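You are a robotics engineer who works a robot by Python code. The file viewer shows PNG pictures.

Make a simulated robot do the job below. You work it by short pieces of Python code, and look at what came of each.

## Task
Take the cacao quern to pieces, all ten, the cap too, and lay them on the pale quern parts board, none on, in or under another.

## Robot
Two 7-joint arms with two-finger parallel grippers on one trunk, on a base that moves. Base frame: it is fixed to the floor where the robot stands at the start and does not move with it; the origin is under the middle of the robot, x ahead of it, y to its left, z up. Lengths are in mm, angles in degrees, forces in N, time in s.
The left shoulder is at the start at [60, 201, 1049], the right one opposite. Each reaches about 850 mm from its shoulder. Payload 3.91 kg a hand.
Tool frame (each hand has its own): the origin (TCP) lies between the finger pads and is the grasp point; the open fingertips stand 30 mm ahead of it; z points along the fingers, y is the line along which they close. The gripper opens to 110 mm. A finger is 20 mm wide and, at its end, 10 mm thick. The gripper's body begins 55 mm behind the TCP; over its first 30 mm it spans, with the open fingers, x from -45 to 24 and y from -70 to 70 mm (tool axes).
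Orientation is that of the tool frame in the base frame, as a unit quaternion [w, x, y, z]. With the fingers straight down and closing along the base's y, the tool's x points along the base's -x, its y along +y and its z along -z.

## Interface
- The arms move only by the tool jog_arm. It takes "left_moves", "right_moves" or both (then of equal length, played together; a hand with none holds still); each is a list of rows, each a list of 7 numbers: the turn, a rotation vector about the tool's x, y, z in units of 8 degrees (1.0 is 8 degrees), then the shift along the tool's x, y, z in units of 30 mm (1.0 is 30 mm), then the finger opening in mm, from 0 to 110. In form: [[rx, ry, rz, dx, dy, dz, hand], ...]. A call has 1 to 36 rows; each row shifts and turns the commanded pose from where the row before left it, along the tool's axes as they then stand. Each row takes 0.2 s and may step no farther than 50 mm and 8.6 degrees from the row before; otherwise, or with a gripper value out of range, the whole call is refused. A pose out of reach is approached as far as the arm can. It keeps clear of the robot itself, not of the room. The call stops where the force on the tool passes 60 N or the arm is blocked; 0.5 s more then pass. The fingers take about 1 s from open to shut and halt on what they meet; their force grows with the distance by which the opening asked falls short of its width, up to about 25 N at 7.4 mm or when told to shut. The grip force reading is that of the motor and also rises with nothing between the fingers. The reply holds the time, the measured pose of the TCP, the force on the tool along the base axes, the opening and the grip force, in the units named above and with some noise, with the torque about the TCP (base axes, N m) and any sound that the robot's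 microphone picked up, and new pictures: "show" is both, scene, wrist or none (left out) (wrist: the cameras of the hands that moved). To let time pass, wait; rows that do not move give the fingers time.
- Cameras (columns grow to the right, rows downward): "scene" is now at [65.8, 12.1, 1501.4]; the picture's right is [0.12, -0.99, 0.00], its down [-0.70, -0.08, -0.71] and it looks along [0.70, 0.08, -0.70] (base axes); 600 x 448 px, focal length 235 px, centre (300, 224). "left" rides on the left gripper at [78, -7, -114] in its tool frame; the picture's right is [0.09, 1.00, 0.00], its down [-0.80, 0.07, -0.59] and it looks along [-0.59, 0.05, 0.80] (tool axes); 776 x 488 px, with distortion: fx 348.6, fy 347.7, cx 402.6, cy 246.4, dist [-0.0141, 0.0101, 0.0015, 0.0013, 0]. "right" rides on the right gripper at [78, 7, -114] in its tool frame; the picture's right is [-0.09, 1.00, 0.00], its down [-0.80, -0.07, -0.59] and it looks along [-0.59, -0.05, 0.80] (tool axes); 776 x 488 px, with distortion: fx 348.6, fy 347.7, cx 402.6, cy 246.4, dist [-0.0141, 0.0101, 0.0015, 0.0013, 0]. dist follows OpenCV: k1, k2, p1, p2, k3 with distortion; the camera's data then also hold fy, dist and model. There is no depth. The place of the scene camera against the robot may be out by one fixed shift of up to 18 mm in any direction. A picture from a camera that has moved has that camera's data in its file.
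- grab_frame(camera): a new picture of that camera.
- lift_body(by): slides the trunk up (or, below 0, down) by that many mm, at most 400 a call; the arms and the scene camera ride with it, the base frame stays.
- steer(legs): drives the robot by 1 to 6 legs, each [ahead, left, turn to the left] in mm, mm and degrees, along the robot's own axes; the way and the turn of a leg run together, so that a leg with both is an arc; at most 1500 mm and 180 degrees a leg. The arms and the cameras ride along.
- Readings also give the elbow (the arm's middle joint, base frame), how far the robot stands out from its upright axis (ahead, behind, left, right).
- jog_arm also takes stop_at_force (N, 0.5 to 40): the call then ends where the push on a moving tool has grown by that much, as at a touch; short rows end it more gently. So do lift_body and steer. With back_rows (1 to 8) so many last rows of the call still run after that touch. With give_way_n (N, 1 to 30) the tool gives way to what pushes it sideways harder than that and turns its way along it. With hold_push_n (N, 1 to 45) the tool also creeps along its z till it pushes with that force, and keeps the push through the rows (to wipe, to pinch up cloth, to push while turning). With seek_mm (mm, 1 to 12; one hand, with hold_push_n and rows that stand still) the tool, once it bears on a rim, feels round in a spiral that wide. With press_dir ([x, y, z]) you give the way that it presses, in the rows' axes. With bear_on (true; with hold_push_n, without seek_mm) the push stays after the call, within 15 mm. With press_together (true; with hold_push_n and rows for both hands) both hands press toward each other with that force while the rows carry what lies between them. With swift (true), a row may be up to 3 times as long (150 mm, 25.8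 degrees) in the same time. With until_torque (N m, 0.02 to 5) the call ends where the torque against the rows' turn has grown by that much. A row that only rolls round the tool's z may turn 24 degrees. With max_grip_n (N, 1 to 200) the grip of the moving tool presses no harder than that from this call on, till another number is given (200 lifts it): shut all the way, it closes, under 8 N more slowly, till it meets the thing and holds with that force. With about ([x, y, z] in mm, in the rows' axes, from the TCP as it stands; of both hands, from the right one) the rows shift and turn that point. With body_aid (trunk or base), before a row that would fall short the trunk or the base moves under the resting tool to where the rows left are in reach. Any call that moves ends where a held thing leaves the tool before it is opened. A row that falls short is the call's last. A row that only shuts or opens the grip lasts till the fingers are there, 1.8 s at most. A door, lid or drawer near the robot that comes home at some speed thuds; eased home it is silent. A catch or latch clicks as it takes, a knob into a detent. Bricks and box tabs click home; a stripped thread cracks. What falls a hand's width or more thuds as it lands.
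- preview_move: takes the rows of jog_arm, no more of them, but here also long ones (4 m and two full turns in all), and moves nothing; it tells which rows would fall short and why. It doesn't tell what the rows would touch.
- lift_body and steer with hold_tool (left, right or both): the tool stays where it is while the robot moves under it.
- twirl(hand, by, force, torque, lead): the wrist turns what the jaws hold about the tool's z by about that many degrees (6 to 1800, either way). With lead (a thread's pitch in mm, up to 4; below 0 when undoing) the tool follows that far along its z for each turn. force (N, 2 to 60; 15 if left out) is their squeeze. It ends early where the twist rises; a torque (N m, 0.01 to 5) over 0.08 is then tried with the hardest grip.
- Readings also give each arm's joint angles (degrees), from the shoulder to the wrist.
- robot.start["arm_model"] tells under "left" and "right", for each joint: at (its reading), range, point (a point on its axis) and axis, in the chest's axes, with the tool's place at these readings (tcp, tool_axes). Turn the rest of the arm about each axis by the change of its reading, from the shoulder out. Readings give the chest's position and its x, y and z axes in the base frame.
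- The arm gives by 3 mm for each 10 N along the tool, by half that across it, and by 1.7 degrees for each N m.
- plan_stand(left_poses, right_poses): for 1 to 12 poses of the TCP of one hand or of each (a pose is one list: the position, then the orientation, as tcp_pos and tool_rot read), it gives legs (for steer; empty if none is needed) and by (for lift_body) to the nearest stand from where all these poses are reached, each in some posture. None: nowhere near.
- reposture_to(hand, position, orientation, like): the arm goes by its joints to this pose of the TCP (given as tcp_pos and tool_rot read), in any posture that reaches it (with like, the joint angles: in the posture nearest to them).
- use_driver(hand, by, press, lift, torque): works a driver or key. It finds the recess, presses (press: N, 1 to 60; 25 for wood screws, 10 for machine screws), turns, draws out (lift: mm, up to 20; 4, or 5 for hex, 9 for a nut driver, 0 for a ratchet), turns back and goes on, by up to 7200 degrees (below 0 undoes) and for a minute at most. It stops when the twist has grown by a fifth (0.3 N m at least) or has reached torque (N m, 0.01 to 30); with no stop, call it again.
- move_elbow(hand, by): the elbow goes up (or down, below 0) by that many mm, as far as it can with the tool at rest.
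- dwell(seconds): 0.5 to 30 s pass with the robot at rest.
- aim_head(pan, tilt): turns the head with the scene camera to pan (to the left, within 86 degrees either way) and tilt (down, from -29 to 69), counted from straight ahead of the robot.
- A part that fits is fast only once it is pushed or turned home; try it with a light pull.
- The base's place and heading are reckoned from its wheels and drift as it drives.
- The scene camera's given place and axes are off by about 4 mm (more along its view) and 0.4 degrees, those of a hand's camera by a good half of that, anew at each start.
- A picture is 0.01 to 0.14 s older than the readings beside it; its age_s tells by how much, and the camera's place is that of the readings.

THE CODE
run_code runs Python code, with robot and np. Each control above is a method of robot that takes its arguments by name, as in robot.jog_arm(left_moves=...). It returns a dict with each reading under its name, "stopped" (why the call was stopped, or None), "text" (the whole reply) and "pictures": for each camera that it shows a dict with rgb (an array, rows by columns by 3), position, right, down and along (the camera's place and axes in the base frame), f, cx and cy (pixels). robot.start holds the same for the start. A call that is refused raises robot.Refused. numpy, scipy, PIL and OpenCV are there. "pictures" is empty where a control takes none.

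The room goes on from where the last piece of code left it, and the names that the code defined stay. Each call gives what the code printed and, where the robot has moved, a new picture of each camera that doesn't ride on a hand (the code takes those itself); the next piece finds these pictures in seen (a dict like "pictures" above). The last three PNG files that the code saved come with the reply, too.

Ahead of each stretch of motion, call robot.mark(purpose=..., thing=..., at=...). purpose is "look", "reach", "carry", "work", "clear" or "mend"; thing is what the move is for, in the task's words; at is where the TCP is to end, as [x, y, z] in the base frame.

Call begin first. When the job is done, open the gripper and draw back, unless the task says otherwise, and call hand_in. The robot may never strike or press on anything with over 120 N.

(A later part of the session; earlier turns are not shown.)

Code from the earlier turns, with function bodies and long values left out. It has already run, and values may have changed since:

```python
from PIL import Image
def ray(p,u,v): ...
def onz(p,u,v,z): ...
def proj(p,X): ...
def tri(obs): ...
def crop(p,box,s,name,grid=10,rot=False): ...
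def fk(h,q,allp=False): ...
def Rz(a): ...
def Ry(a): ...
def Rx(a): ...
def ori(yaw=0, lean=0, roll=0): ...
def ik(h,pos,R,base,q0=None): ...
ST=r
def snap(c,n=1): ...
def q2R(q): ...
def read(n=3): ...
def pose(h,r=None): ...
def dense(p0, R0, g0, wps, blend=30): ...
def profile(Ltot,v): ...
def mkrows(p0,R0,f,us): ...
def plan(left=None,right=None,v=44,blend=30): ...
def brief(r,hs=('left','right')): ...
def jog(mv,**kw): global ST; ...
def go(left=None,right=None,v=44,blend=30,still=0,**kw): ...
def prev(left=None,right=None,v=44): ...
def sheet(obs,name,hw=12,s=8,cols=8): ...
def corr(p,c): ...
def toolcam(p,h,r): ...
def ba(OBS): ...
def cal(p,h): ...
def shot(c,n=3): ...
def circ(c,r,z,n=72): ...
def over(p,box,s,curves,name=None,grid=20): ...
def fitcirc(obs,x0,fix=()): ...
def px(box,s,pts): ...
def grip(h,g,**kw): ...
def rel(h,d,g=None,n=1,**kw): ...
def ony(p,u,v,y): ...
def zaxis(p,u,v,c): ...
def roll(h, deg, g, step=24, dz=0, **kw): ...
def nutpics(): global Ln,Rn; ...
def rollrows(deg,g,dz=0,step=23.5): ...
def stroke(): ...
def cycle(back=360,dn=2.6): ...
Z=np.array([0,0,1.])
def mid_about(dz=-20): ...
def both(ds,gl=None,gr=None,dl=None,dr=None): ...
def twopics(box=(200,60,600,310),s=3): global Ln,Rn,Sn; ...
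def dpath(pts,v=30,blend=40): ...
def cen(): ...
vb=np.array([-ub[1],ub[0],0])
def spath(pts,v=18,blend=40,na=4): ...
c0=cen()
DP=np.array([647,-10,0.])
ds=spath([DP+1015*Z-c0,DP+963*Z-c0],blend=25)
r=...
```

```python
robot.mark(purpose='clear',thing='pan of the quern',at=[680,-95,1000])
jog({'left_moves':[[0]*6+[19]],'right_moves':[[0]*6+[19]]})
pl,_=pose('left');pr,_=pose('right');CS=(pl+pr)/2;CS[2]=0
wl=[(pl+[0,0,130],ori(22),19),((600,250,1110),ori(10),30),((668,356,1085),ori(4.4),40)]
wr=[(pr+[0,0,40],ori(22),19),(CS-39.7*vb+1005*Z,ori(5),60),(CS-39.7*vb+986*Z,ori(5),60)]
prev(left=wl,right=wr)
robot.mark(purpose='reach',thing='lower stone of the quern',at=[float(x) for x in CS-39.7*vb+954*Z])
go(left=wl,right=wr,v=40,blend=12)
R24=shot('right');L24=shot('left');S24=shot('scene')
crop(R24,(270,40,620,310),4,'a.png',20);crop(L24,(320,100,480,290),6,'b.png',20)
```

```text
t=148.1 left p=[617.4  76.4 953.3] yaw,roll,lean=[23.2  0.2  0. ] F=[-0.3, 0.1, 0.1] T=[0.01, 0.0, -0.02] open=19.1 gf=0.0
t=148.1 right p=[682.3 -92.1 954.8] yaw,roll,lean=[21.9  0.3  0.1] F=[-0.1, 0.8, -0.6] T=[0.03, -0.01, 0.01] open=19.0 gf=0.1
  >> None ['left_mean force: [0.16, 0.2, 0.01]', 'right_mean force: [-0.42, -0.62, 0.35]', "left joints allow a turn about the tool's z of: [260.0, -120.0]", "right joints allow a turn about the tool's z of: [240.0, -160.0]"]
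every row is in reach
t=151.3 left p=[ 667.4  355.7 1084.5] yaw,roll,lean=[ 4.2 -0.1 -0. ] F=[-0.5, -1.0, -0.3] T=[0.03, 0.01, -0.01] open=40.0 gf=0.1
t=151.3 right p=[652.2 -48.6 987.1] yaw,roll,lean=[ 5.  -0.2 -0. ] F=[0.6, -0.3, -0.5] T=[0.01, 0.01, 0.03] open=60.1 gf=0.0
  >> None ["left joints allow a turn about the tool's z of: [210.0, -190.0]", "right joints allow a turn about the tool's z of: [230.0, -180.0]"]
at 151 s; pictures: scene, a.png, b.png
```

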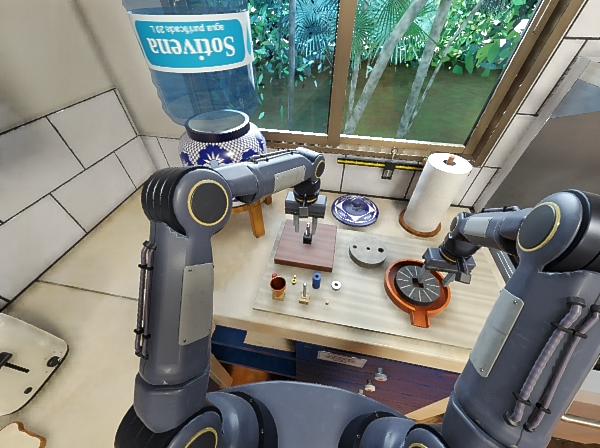

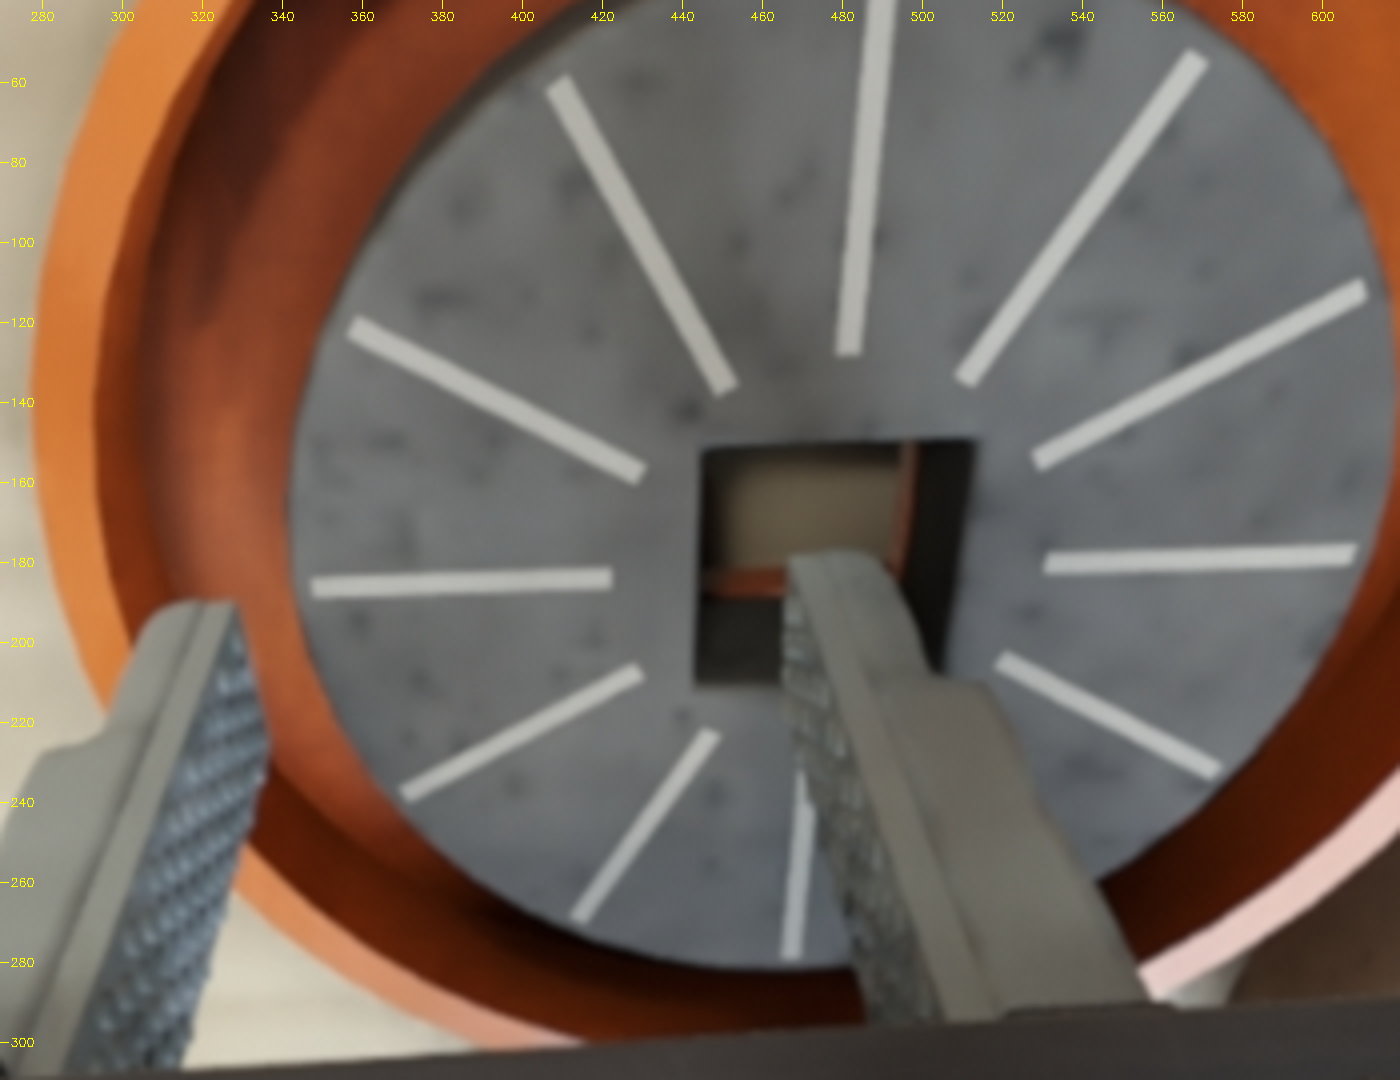

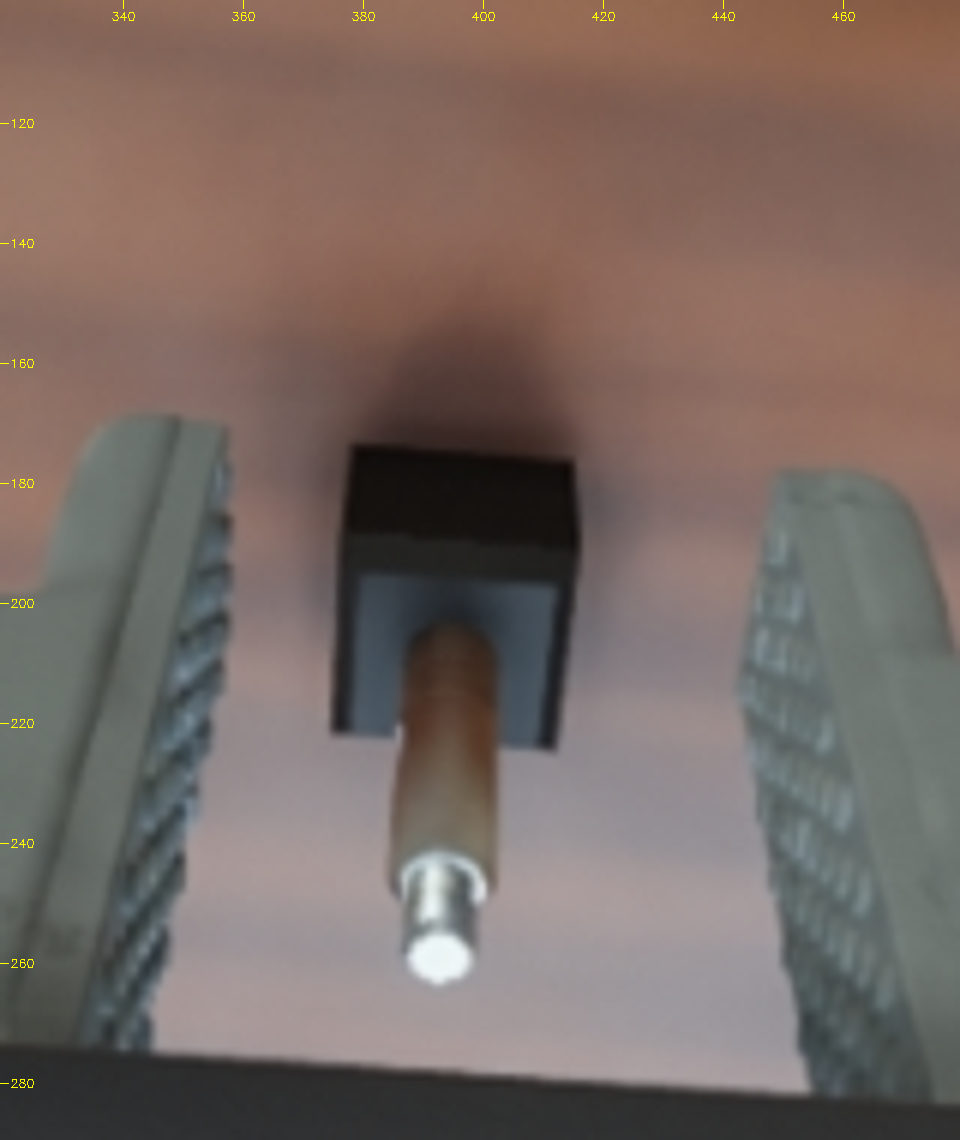

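```python
cs=[onz(R24,u,v,946) for u,v in px((270,40),4,[(701,448),(978,437),(694,686),(943,678)])]
print(np.round(cs,1));hc=np.mean(cs,0);print(hc,np.degrees(np.arctan2(*(cs[2]-cs[0])[[1,0]])),CS)
print(fitcirc([(R24,px((270,40),4,[(290,520),(370,245),(400,840),(790,969),(1397,400),(1280,85),(1200,810)]))],[650,-8,64,946],fix=(3,)))
print(fitcirc([(R24,px((270,40),4,[(95,420),(130,170),(135,640),(1140,968),(1395,770)]))],[650,-8,87,943.5],fix=(3,)))
pr,Rr=pose('right');print(Rr.T@(hc-pr))
```

```text
[[633.4 -26.5 946. ]
 [631.9   4.8 946. ]
 [664.8 -25.1 946. ]
 [663.5   6.3 946. ]]
[648.40204964 -10.10458768 946.        ] 2.554897667464335 [649.85  -7.85   0.  ]
(array([649.3, -10.5,  65. , 946. ]), array([-0.9, -0.4,  1.8, -1.1, -0.1,  0.5,  0.1]))
(array([646.4, -10.1,  87.5, 943.5]), array([-0.2,  0.6, -0.4,  0.7, -0.6]))
[ 0.39160143 38.84419171 40.94516596]
at 151 s; pictures: none, as the robot has not moved
```

```python
Rg=ori(3);Gp=np.array([648.8,-10.2,0])-40*Rg[:,1]
r=go(right=[(Gp+978*Z,Rg,60),(Gp+954*Z,Rg,60)],v=5,stop_at_force=6)
if pose('right')[0][2]<960:
    grip('right',0,max_grip_n=200)
    R25=shot('right')
    robot.mark(purpose='carry',thing='lower stone of the quern',at=[762,-210,946])
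    r=rel('right',[0,0,14],n=4)
    R26=shot('right');S26=shot('scene')
    Image.fromarray(np.vstack([over(R25,(270,0,650,310),2,[]),over(R26,(270,0,650,310),2,[])])).save('a.png');crop(S26,(365,235,485,335),9,'s.png')
```

```text
t=153.7 right p=[650.9 -48.2 953.8] yaw,roll,lean=[ 3.4 -0.2 -0.1] F=[0.6, 0.6, -0.3] T=[0.0, -0.01, -0.03] open=60.1 gf=0.1
  >> None ["right joints allow a turn about the tool's z of: [230.0, -190.0]"]
t=155.0 right p=[649.8 -49.7 955.2] yaw,roll,lean=[ 3.4 -0.2  0.2] F=[-1.0, -1.7, -0.2] T=[0.04, -0.08, 0.0] open=49.4 gf=24.9
  >> None ['left_mean force: [0.0, 0.21, -0.03]', 'right_mean force: [-0.64, -1.04, 0.01]', "right joints allow a turn about the tool's z of: [230.0, -190.0]"]
t=156.1 right p=[650.6 -48.8 968.9] yaw,roll,lean=[ 3.3 -0.5 -0.1] F=[-0.1, 0.6, -6.9] T=[-0.31, 0.0, 0.0] open=49.4 gf=24.5
  >> None ["right joints allow a turn about the tool's z of: [230.0, -190.0]"]
at 156 s; pictures: scene, a.png, s.png
```

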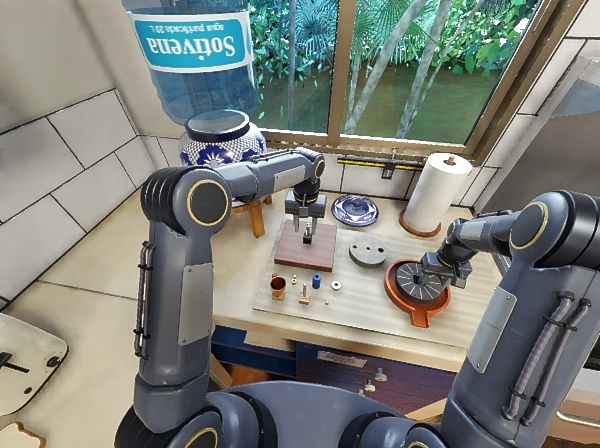

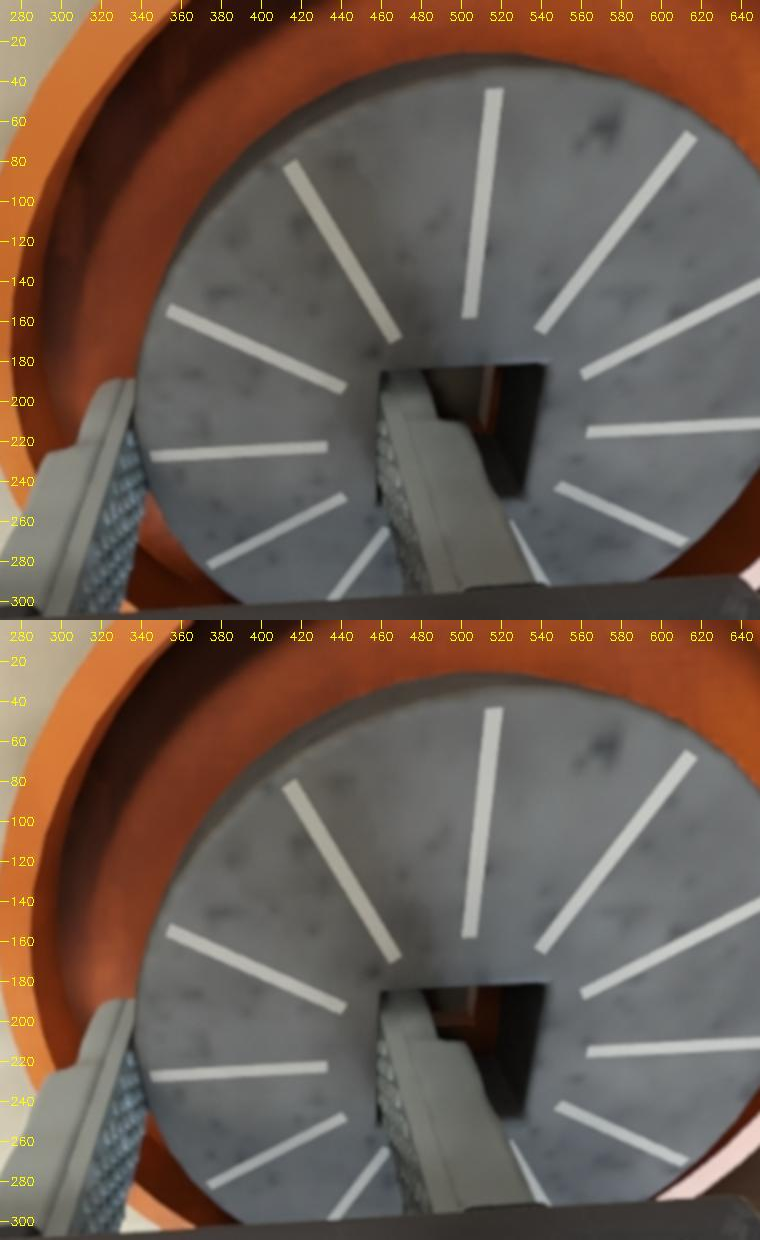

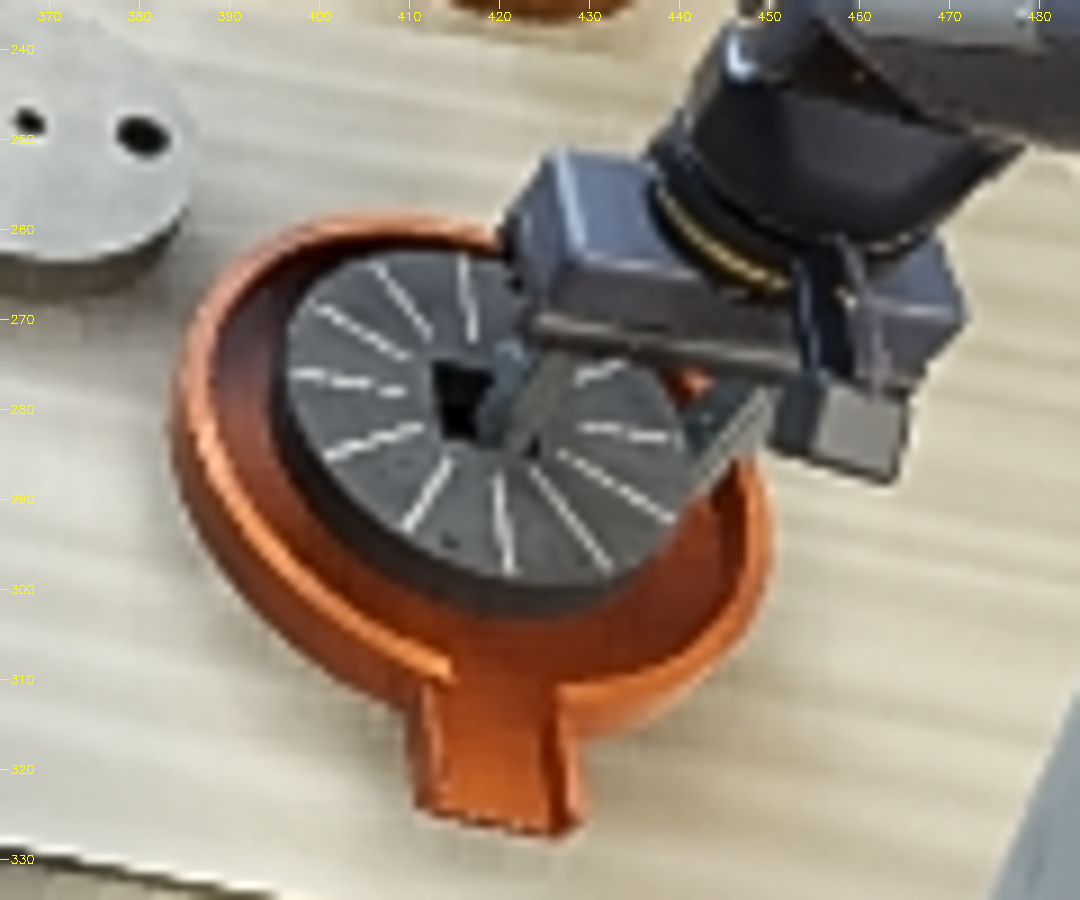

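```python
pr,_=pose('right');RR=ori(3)
T=np.array([762,-205,0.])
ds=spath([[0,0,996-pr[2]],T+994*Z-pr,T+955*Z-pr],v=22,blend=16,na=3);print(len(ds))
mv={'right_moves':both(ds)['right_moves']}
print(robot.preview_move(**mv)['text'])
r=jog(mv)
if not r['stopped']:
    r=rel('right',[0,0,-15],n=5,stop_at_force=8)
R27=shot('right');Image.fromarray(R27['rgb']).save('a.png')
```

```text
15
every row is in reach
t=159.6 right p=[ 762.2 -206.1  954.1] yaw,roll,lean=[3.3 0.2 0.2] F=[0.9, 0.8, -6.3] T=[-0.32, 0.0, 0.01] open=49.4 gf=24.8
  >> None ["right joints allow a turn about the tool's z of: [220.0, -160.0]"]
t=161.2 right p=[ 763.3 -204.6  947.1] yaw,roll,lean=[ 3.2 -0.1  0.2] F=[-0.3, 0.2, -4.5] T=[-0.32, -0.11, 0.01] open=49.4 gf=25.4
  >> stopped in row 5 (right hand): the force on the tool changed by as much as was asked; the commanded pose now lies on the row's line, as far along as the tool got ["right joints allow a turn about the tool's z of: [220.0, -160.0]", "stopped in row 5 (right hand): the force on the tool changed by as much as was asked; the commanded pose now lies on the row's line, as far along as the tool got"]
at 161 s; pictures: scene, a.png
```

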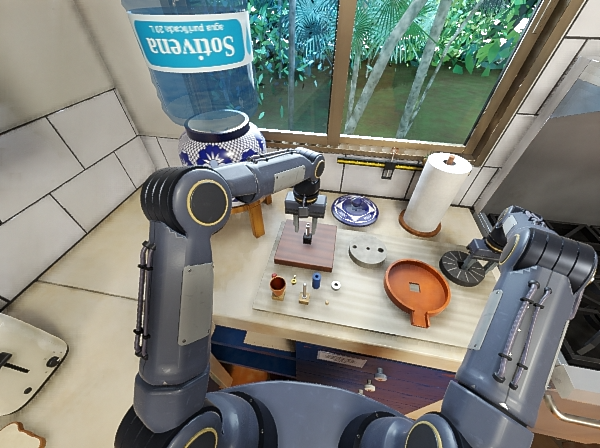

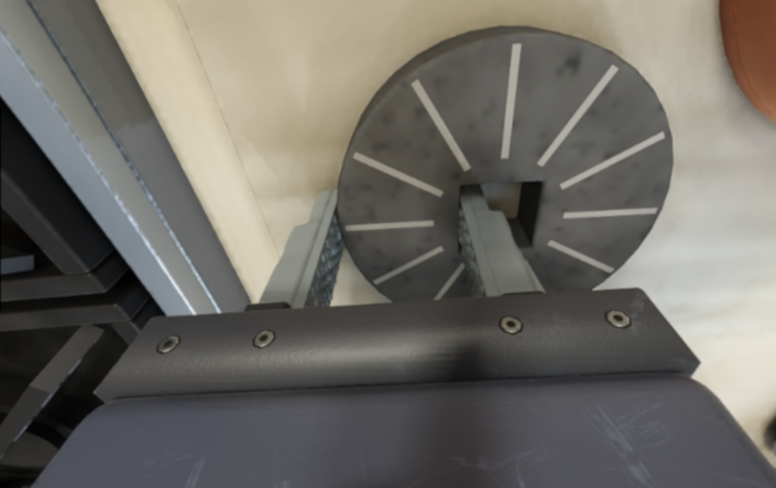

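```python
robot.mark(purpose='clear',thing='lower stone of the quern',at=[620,-230,1120])
rel('right',[0,0,-1],61)
if ST['right_opening']<57:grip('right',61)
pr,_=pose('right')
go(right=[(pr+[0,0,75],ori(3),61),((600,-260,1130),ori(0),80)],v=36,blend=25)
robot.mark(purpose='reach',thing='spindle of the quern base',at=[726,360,1030])
go(left=[((726,360,1084),ori(4.4),34),((726,360,1030),ori(4.4),28)],v=30,blend=18)
L28=shot('left');crop(L28,(320,100,480,290),4,'b.png',20)
pl,Rl=pose('left');print(Rl.T@(np.array([726.3,360,1010])-pl))
```

```text
t=161.9 right p=[ 761.3 -202.4  945.4] yaw,roll,lean=[ 3.2 -0.   0.1] F=[-0.4, 0.5, -0.6] T=[0.02, 0.02, -0.01] open=61.5 gf=0.1
  >> None ["right joints allow a turn about the tool's z of: [220.0, -160.0]"]
t=164.2 right p=[ 598.7 -262.4 1130.9] yaw,roll,lean=[ 0.2 -0.   0.1] F=[0.4, -0.2, -0.2] T=[0.03, -0.01, -0.01] open=80.2 gf=0.1
  >> None ["right joints allow a turn about the tool's z of: [240.0, -140.0]"]
t=165.7 left p=[ 723.5  360.6 1029.5] yaw,roll,lean=[ 4.4  0.1 -0.3] F=[0.0, 0.7, 0.4] T=[0.0, 0.0, -0.01] open=29.2 gf=0.1
  >> None ["left joints allow a turn about the tool's z of: [200.0, -170.0]"]
[-2.86173985 -0.85438204 19.48154194]
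at 166 s; pictures: scene, b.png
```

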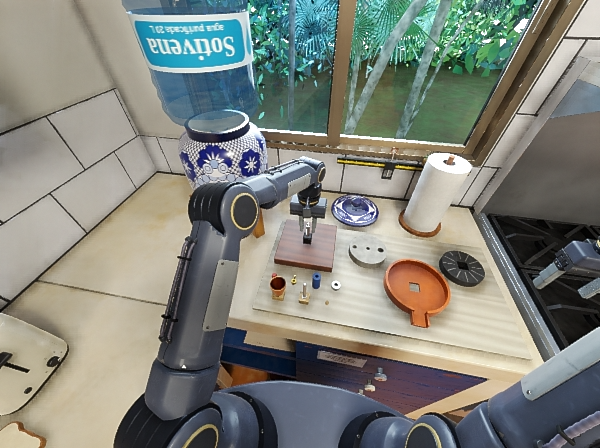

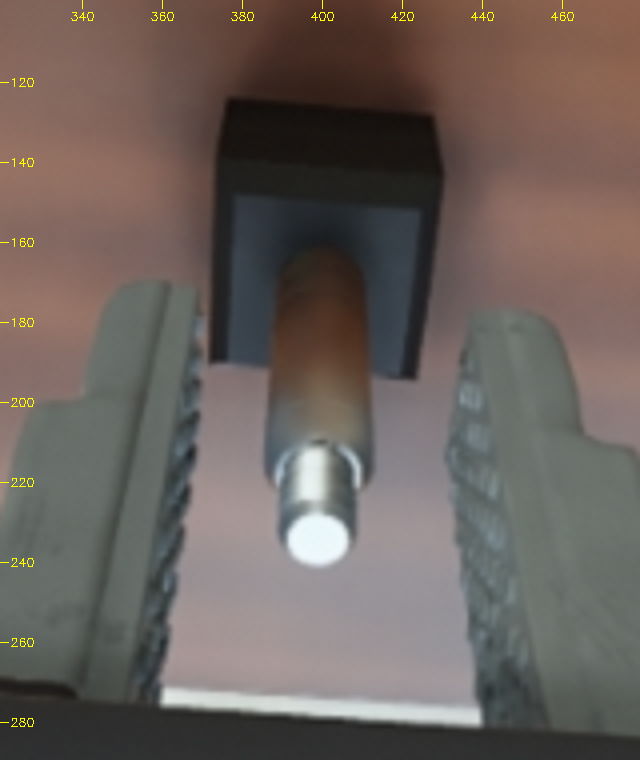

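```python
rel('left',[2,-0.8,0],0,max_grip_n=200)
if ST['left_opening']>14:grip('left',0)
La=shot('left');Sa=shot('scene',4)
robot.mark(purpose='work',thing='spindle of the quern base',at=[726,360,1037])
_,Rl=pose('left')
r=jog({'left_moves':[[0,0,0,0,0,-2/30,0]]*5+[[0]*7]*2},stop_at_force=16)
Lb=shot('left');Sb=shot('scene',4)
Image.fromarray(np.vstack([La['rgb'][:310],Lb['rgb'][:310]])).save('a.png')
Image.fromarray(np.hstack([over(Sa,(265,210,345,285),9,[]),over(Sb,(265,210,345,285),9,[])])).save('s.png')
```

```text
t=166.4 left p=[ 726.6  359.  1029.6] yaw,roll,lean=[4.4 0.1 0.1] F=[0.3, 0.0, 0.1] T=[-0.02, 0.03, -0.01] open=11.7 gf=24.8
  >> None ["left joints allow a turn about the tool's z of: [200.0, -170.0]"]
t=168.2 left p=[ 727.2  359.9 1040.2] yaw,roll,lean=[ 4.2 -0.2 -0.1] F=[0.5, -0.1, -14.8] T=[0.04, -0.02, 0.0] open=11.7 gf=25.3
  >> None ['left_mean force: [-0.36, -0.31, -14.29]', 'right_mean force: [0.13, -0.16, 0.03]', "left joints allow a turn about the tool's z of: [200.0, -170.0]"]
at 168 s; pictures: scene, a.png, s.png
```

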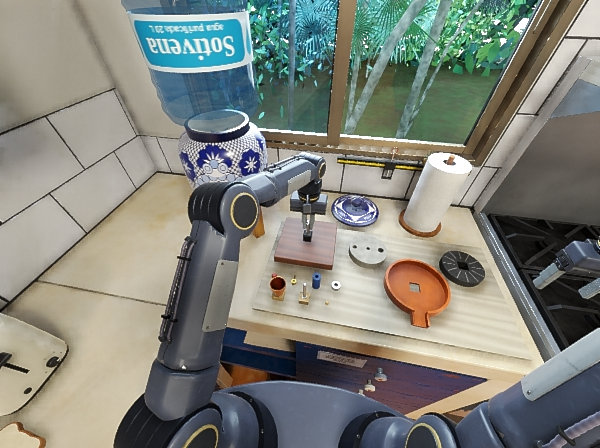

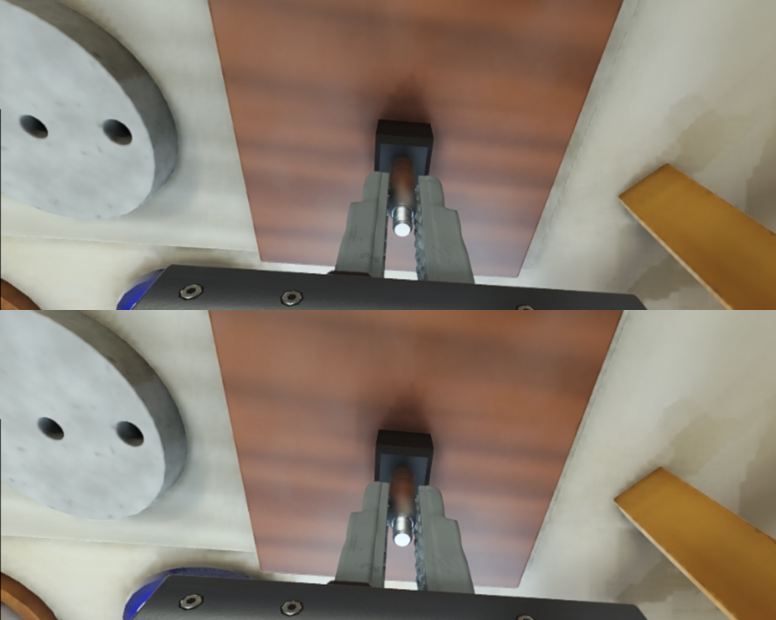

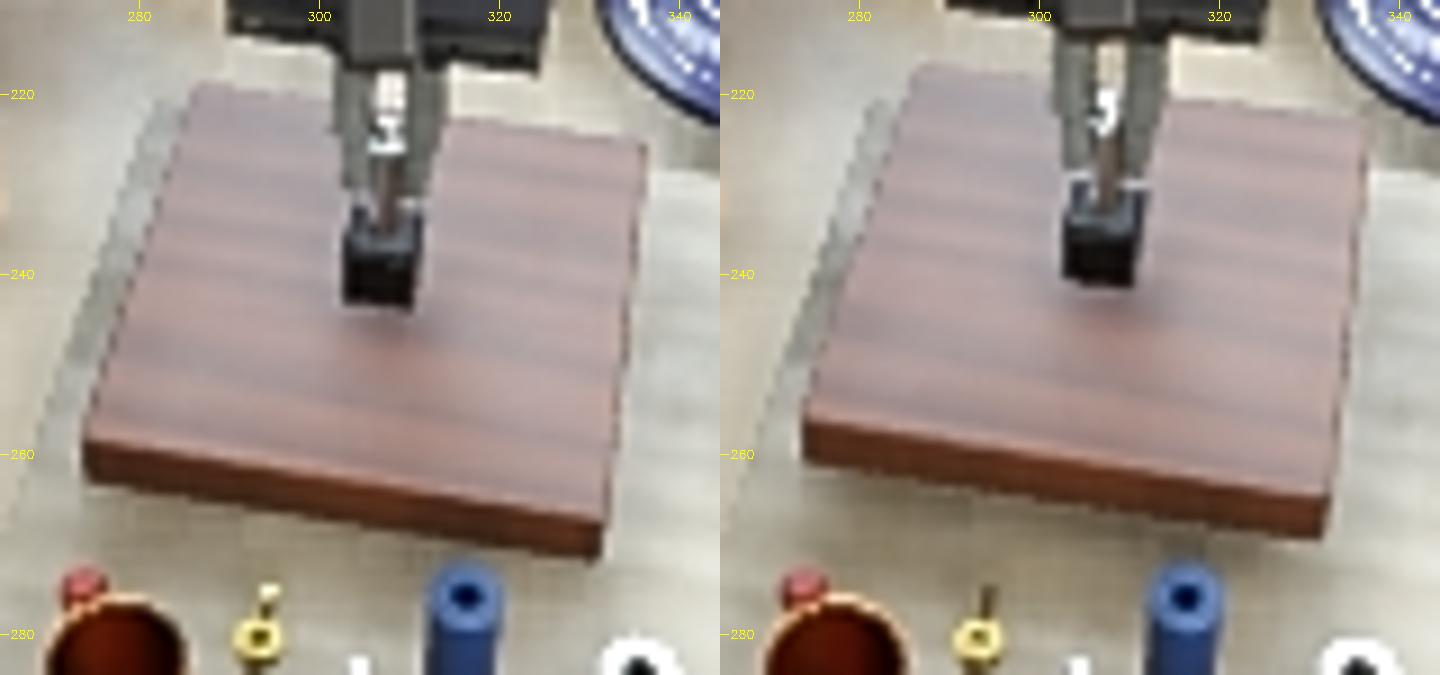

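```python
robot.mark(purpose='carry',thing='base of the quern',at=[726,359.5,1029])
r=rel('left',[-1,0,-14],n=7,stop_at_force=15)
robot.mark(purpose='clear',thing='base of the quern',at=[540,400,1160])
if pose('left')[0][2]<1032:
    grip('left',40)
    pl,_=pose('left')
    go(left=[(pl+[0,0,75],ori(4.4),50),((530,400,1160),ori(0),80)],v=38,blend=25)
Lf=shot('left',4);Rf=shot('right',4);Sf=shot('scene',6)
Image.fromarray(np.vstack([Lf['rgb'][::-1,::-1],Rf['rgb'][::-1,::-1]])).save('a.png')
crop(Sf,(240,190,545,370),5,'s.png',20)
crop(Lf,(130,0,520,260),4,'b.png',0,rot=True)
```

```text
t=169.9 left p=[ 728.5  360.3 1031. ] yaw,roll,lean=[ 4.4  0.  -0. ] F=[1.6, 1.1, -3.9] T=[0.09, -0.06, -0.02] open=11.7 gf=24.6
  >> None ["left joints allow a turn about the tool's z of: [200.0, -170.0]"]
t=172.2 left p=[ 728.3  360.1 1031.4] yaw,roll,lean=[ 4.4  0.  -0. ] F=[-0.4, 0.3, 0.4] T=[-0.02, -0.03, 0.0] open=39.6 gf=0.0
  >> None ['left_mean force: [-0.7, -0.18, -3.46]', 'right_mean force: [0.05, -0.23, 0.12]', "left joints allow a turn about the tool's z of: [200.0, -170.0]"]
t=174.5 left p=[ 528.8  396.4 1152.9] yaw,roll,lean=[ 0.3 -0.   0.2] F=[0.0, -0.4, 0.3] T=[0.02, -0.02, 0.0] open=78.7 gf=0.1
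  >> None ["left joints allow a turn about the tool's z of: [230.0, -160.0]"]
at 175 s; pictures: scene, a.png, s.png, b.png
```

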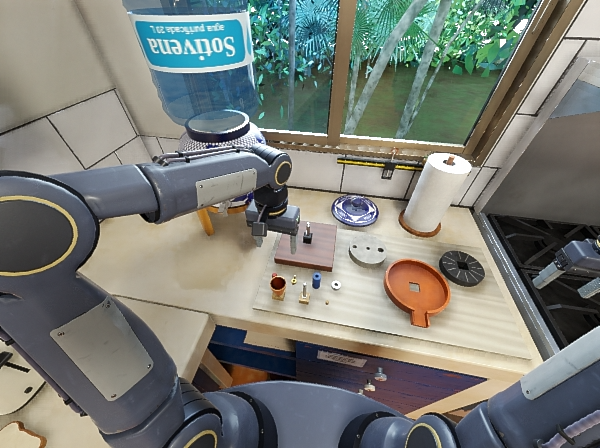

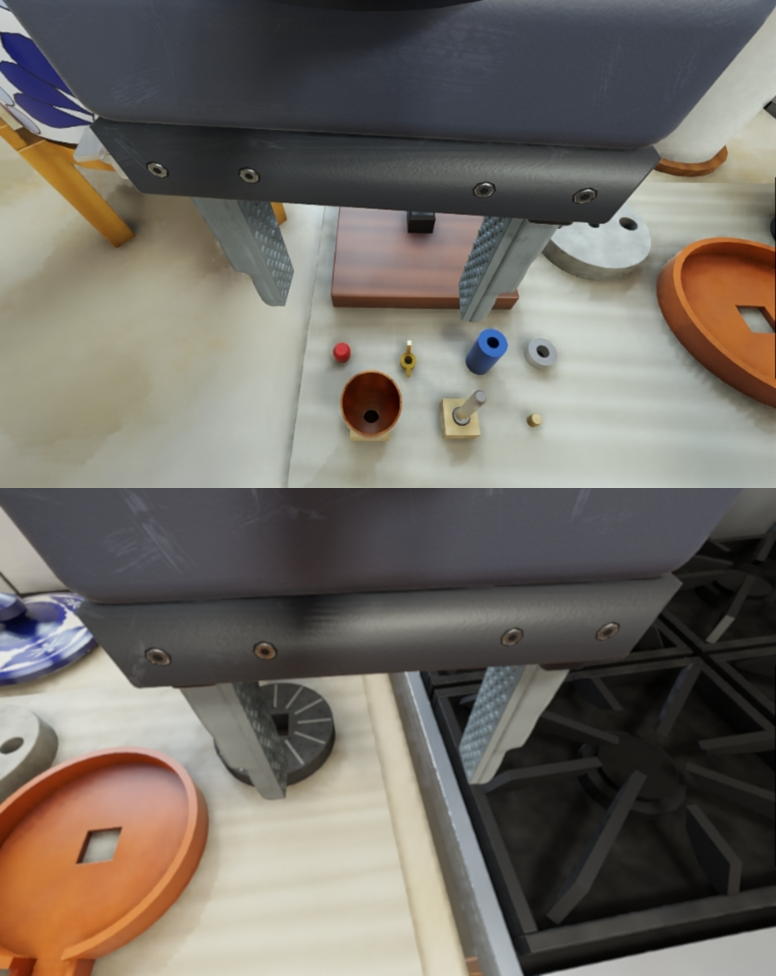

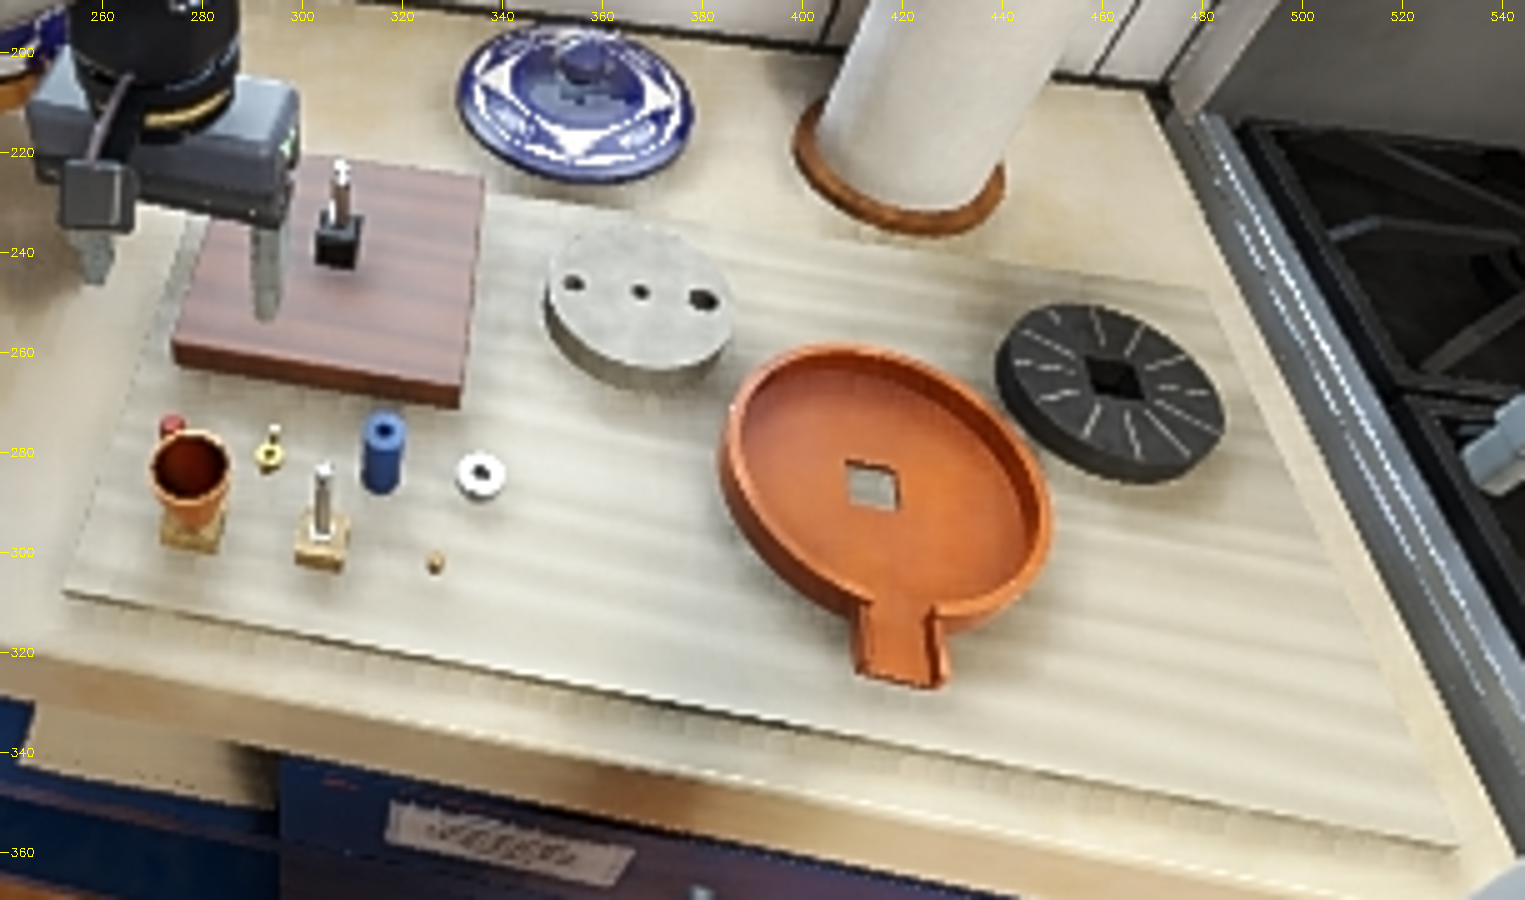

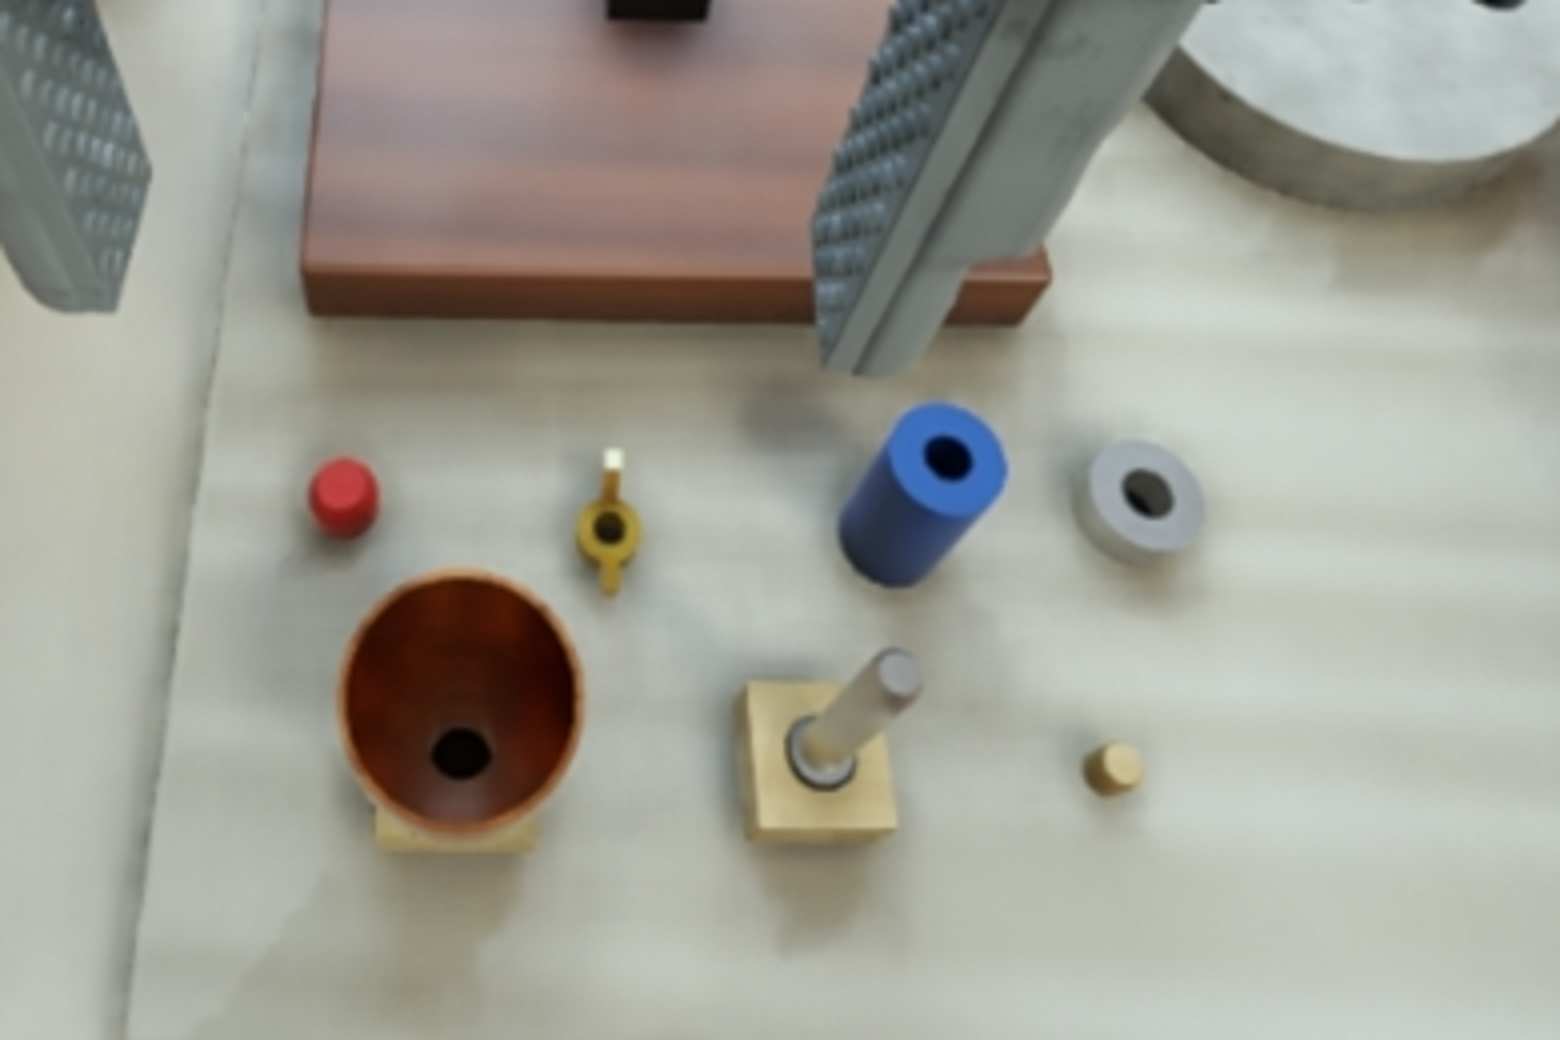

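Request:
hand_in()

```text
Handed in.
```

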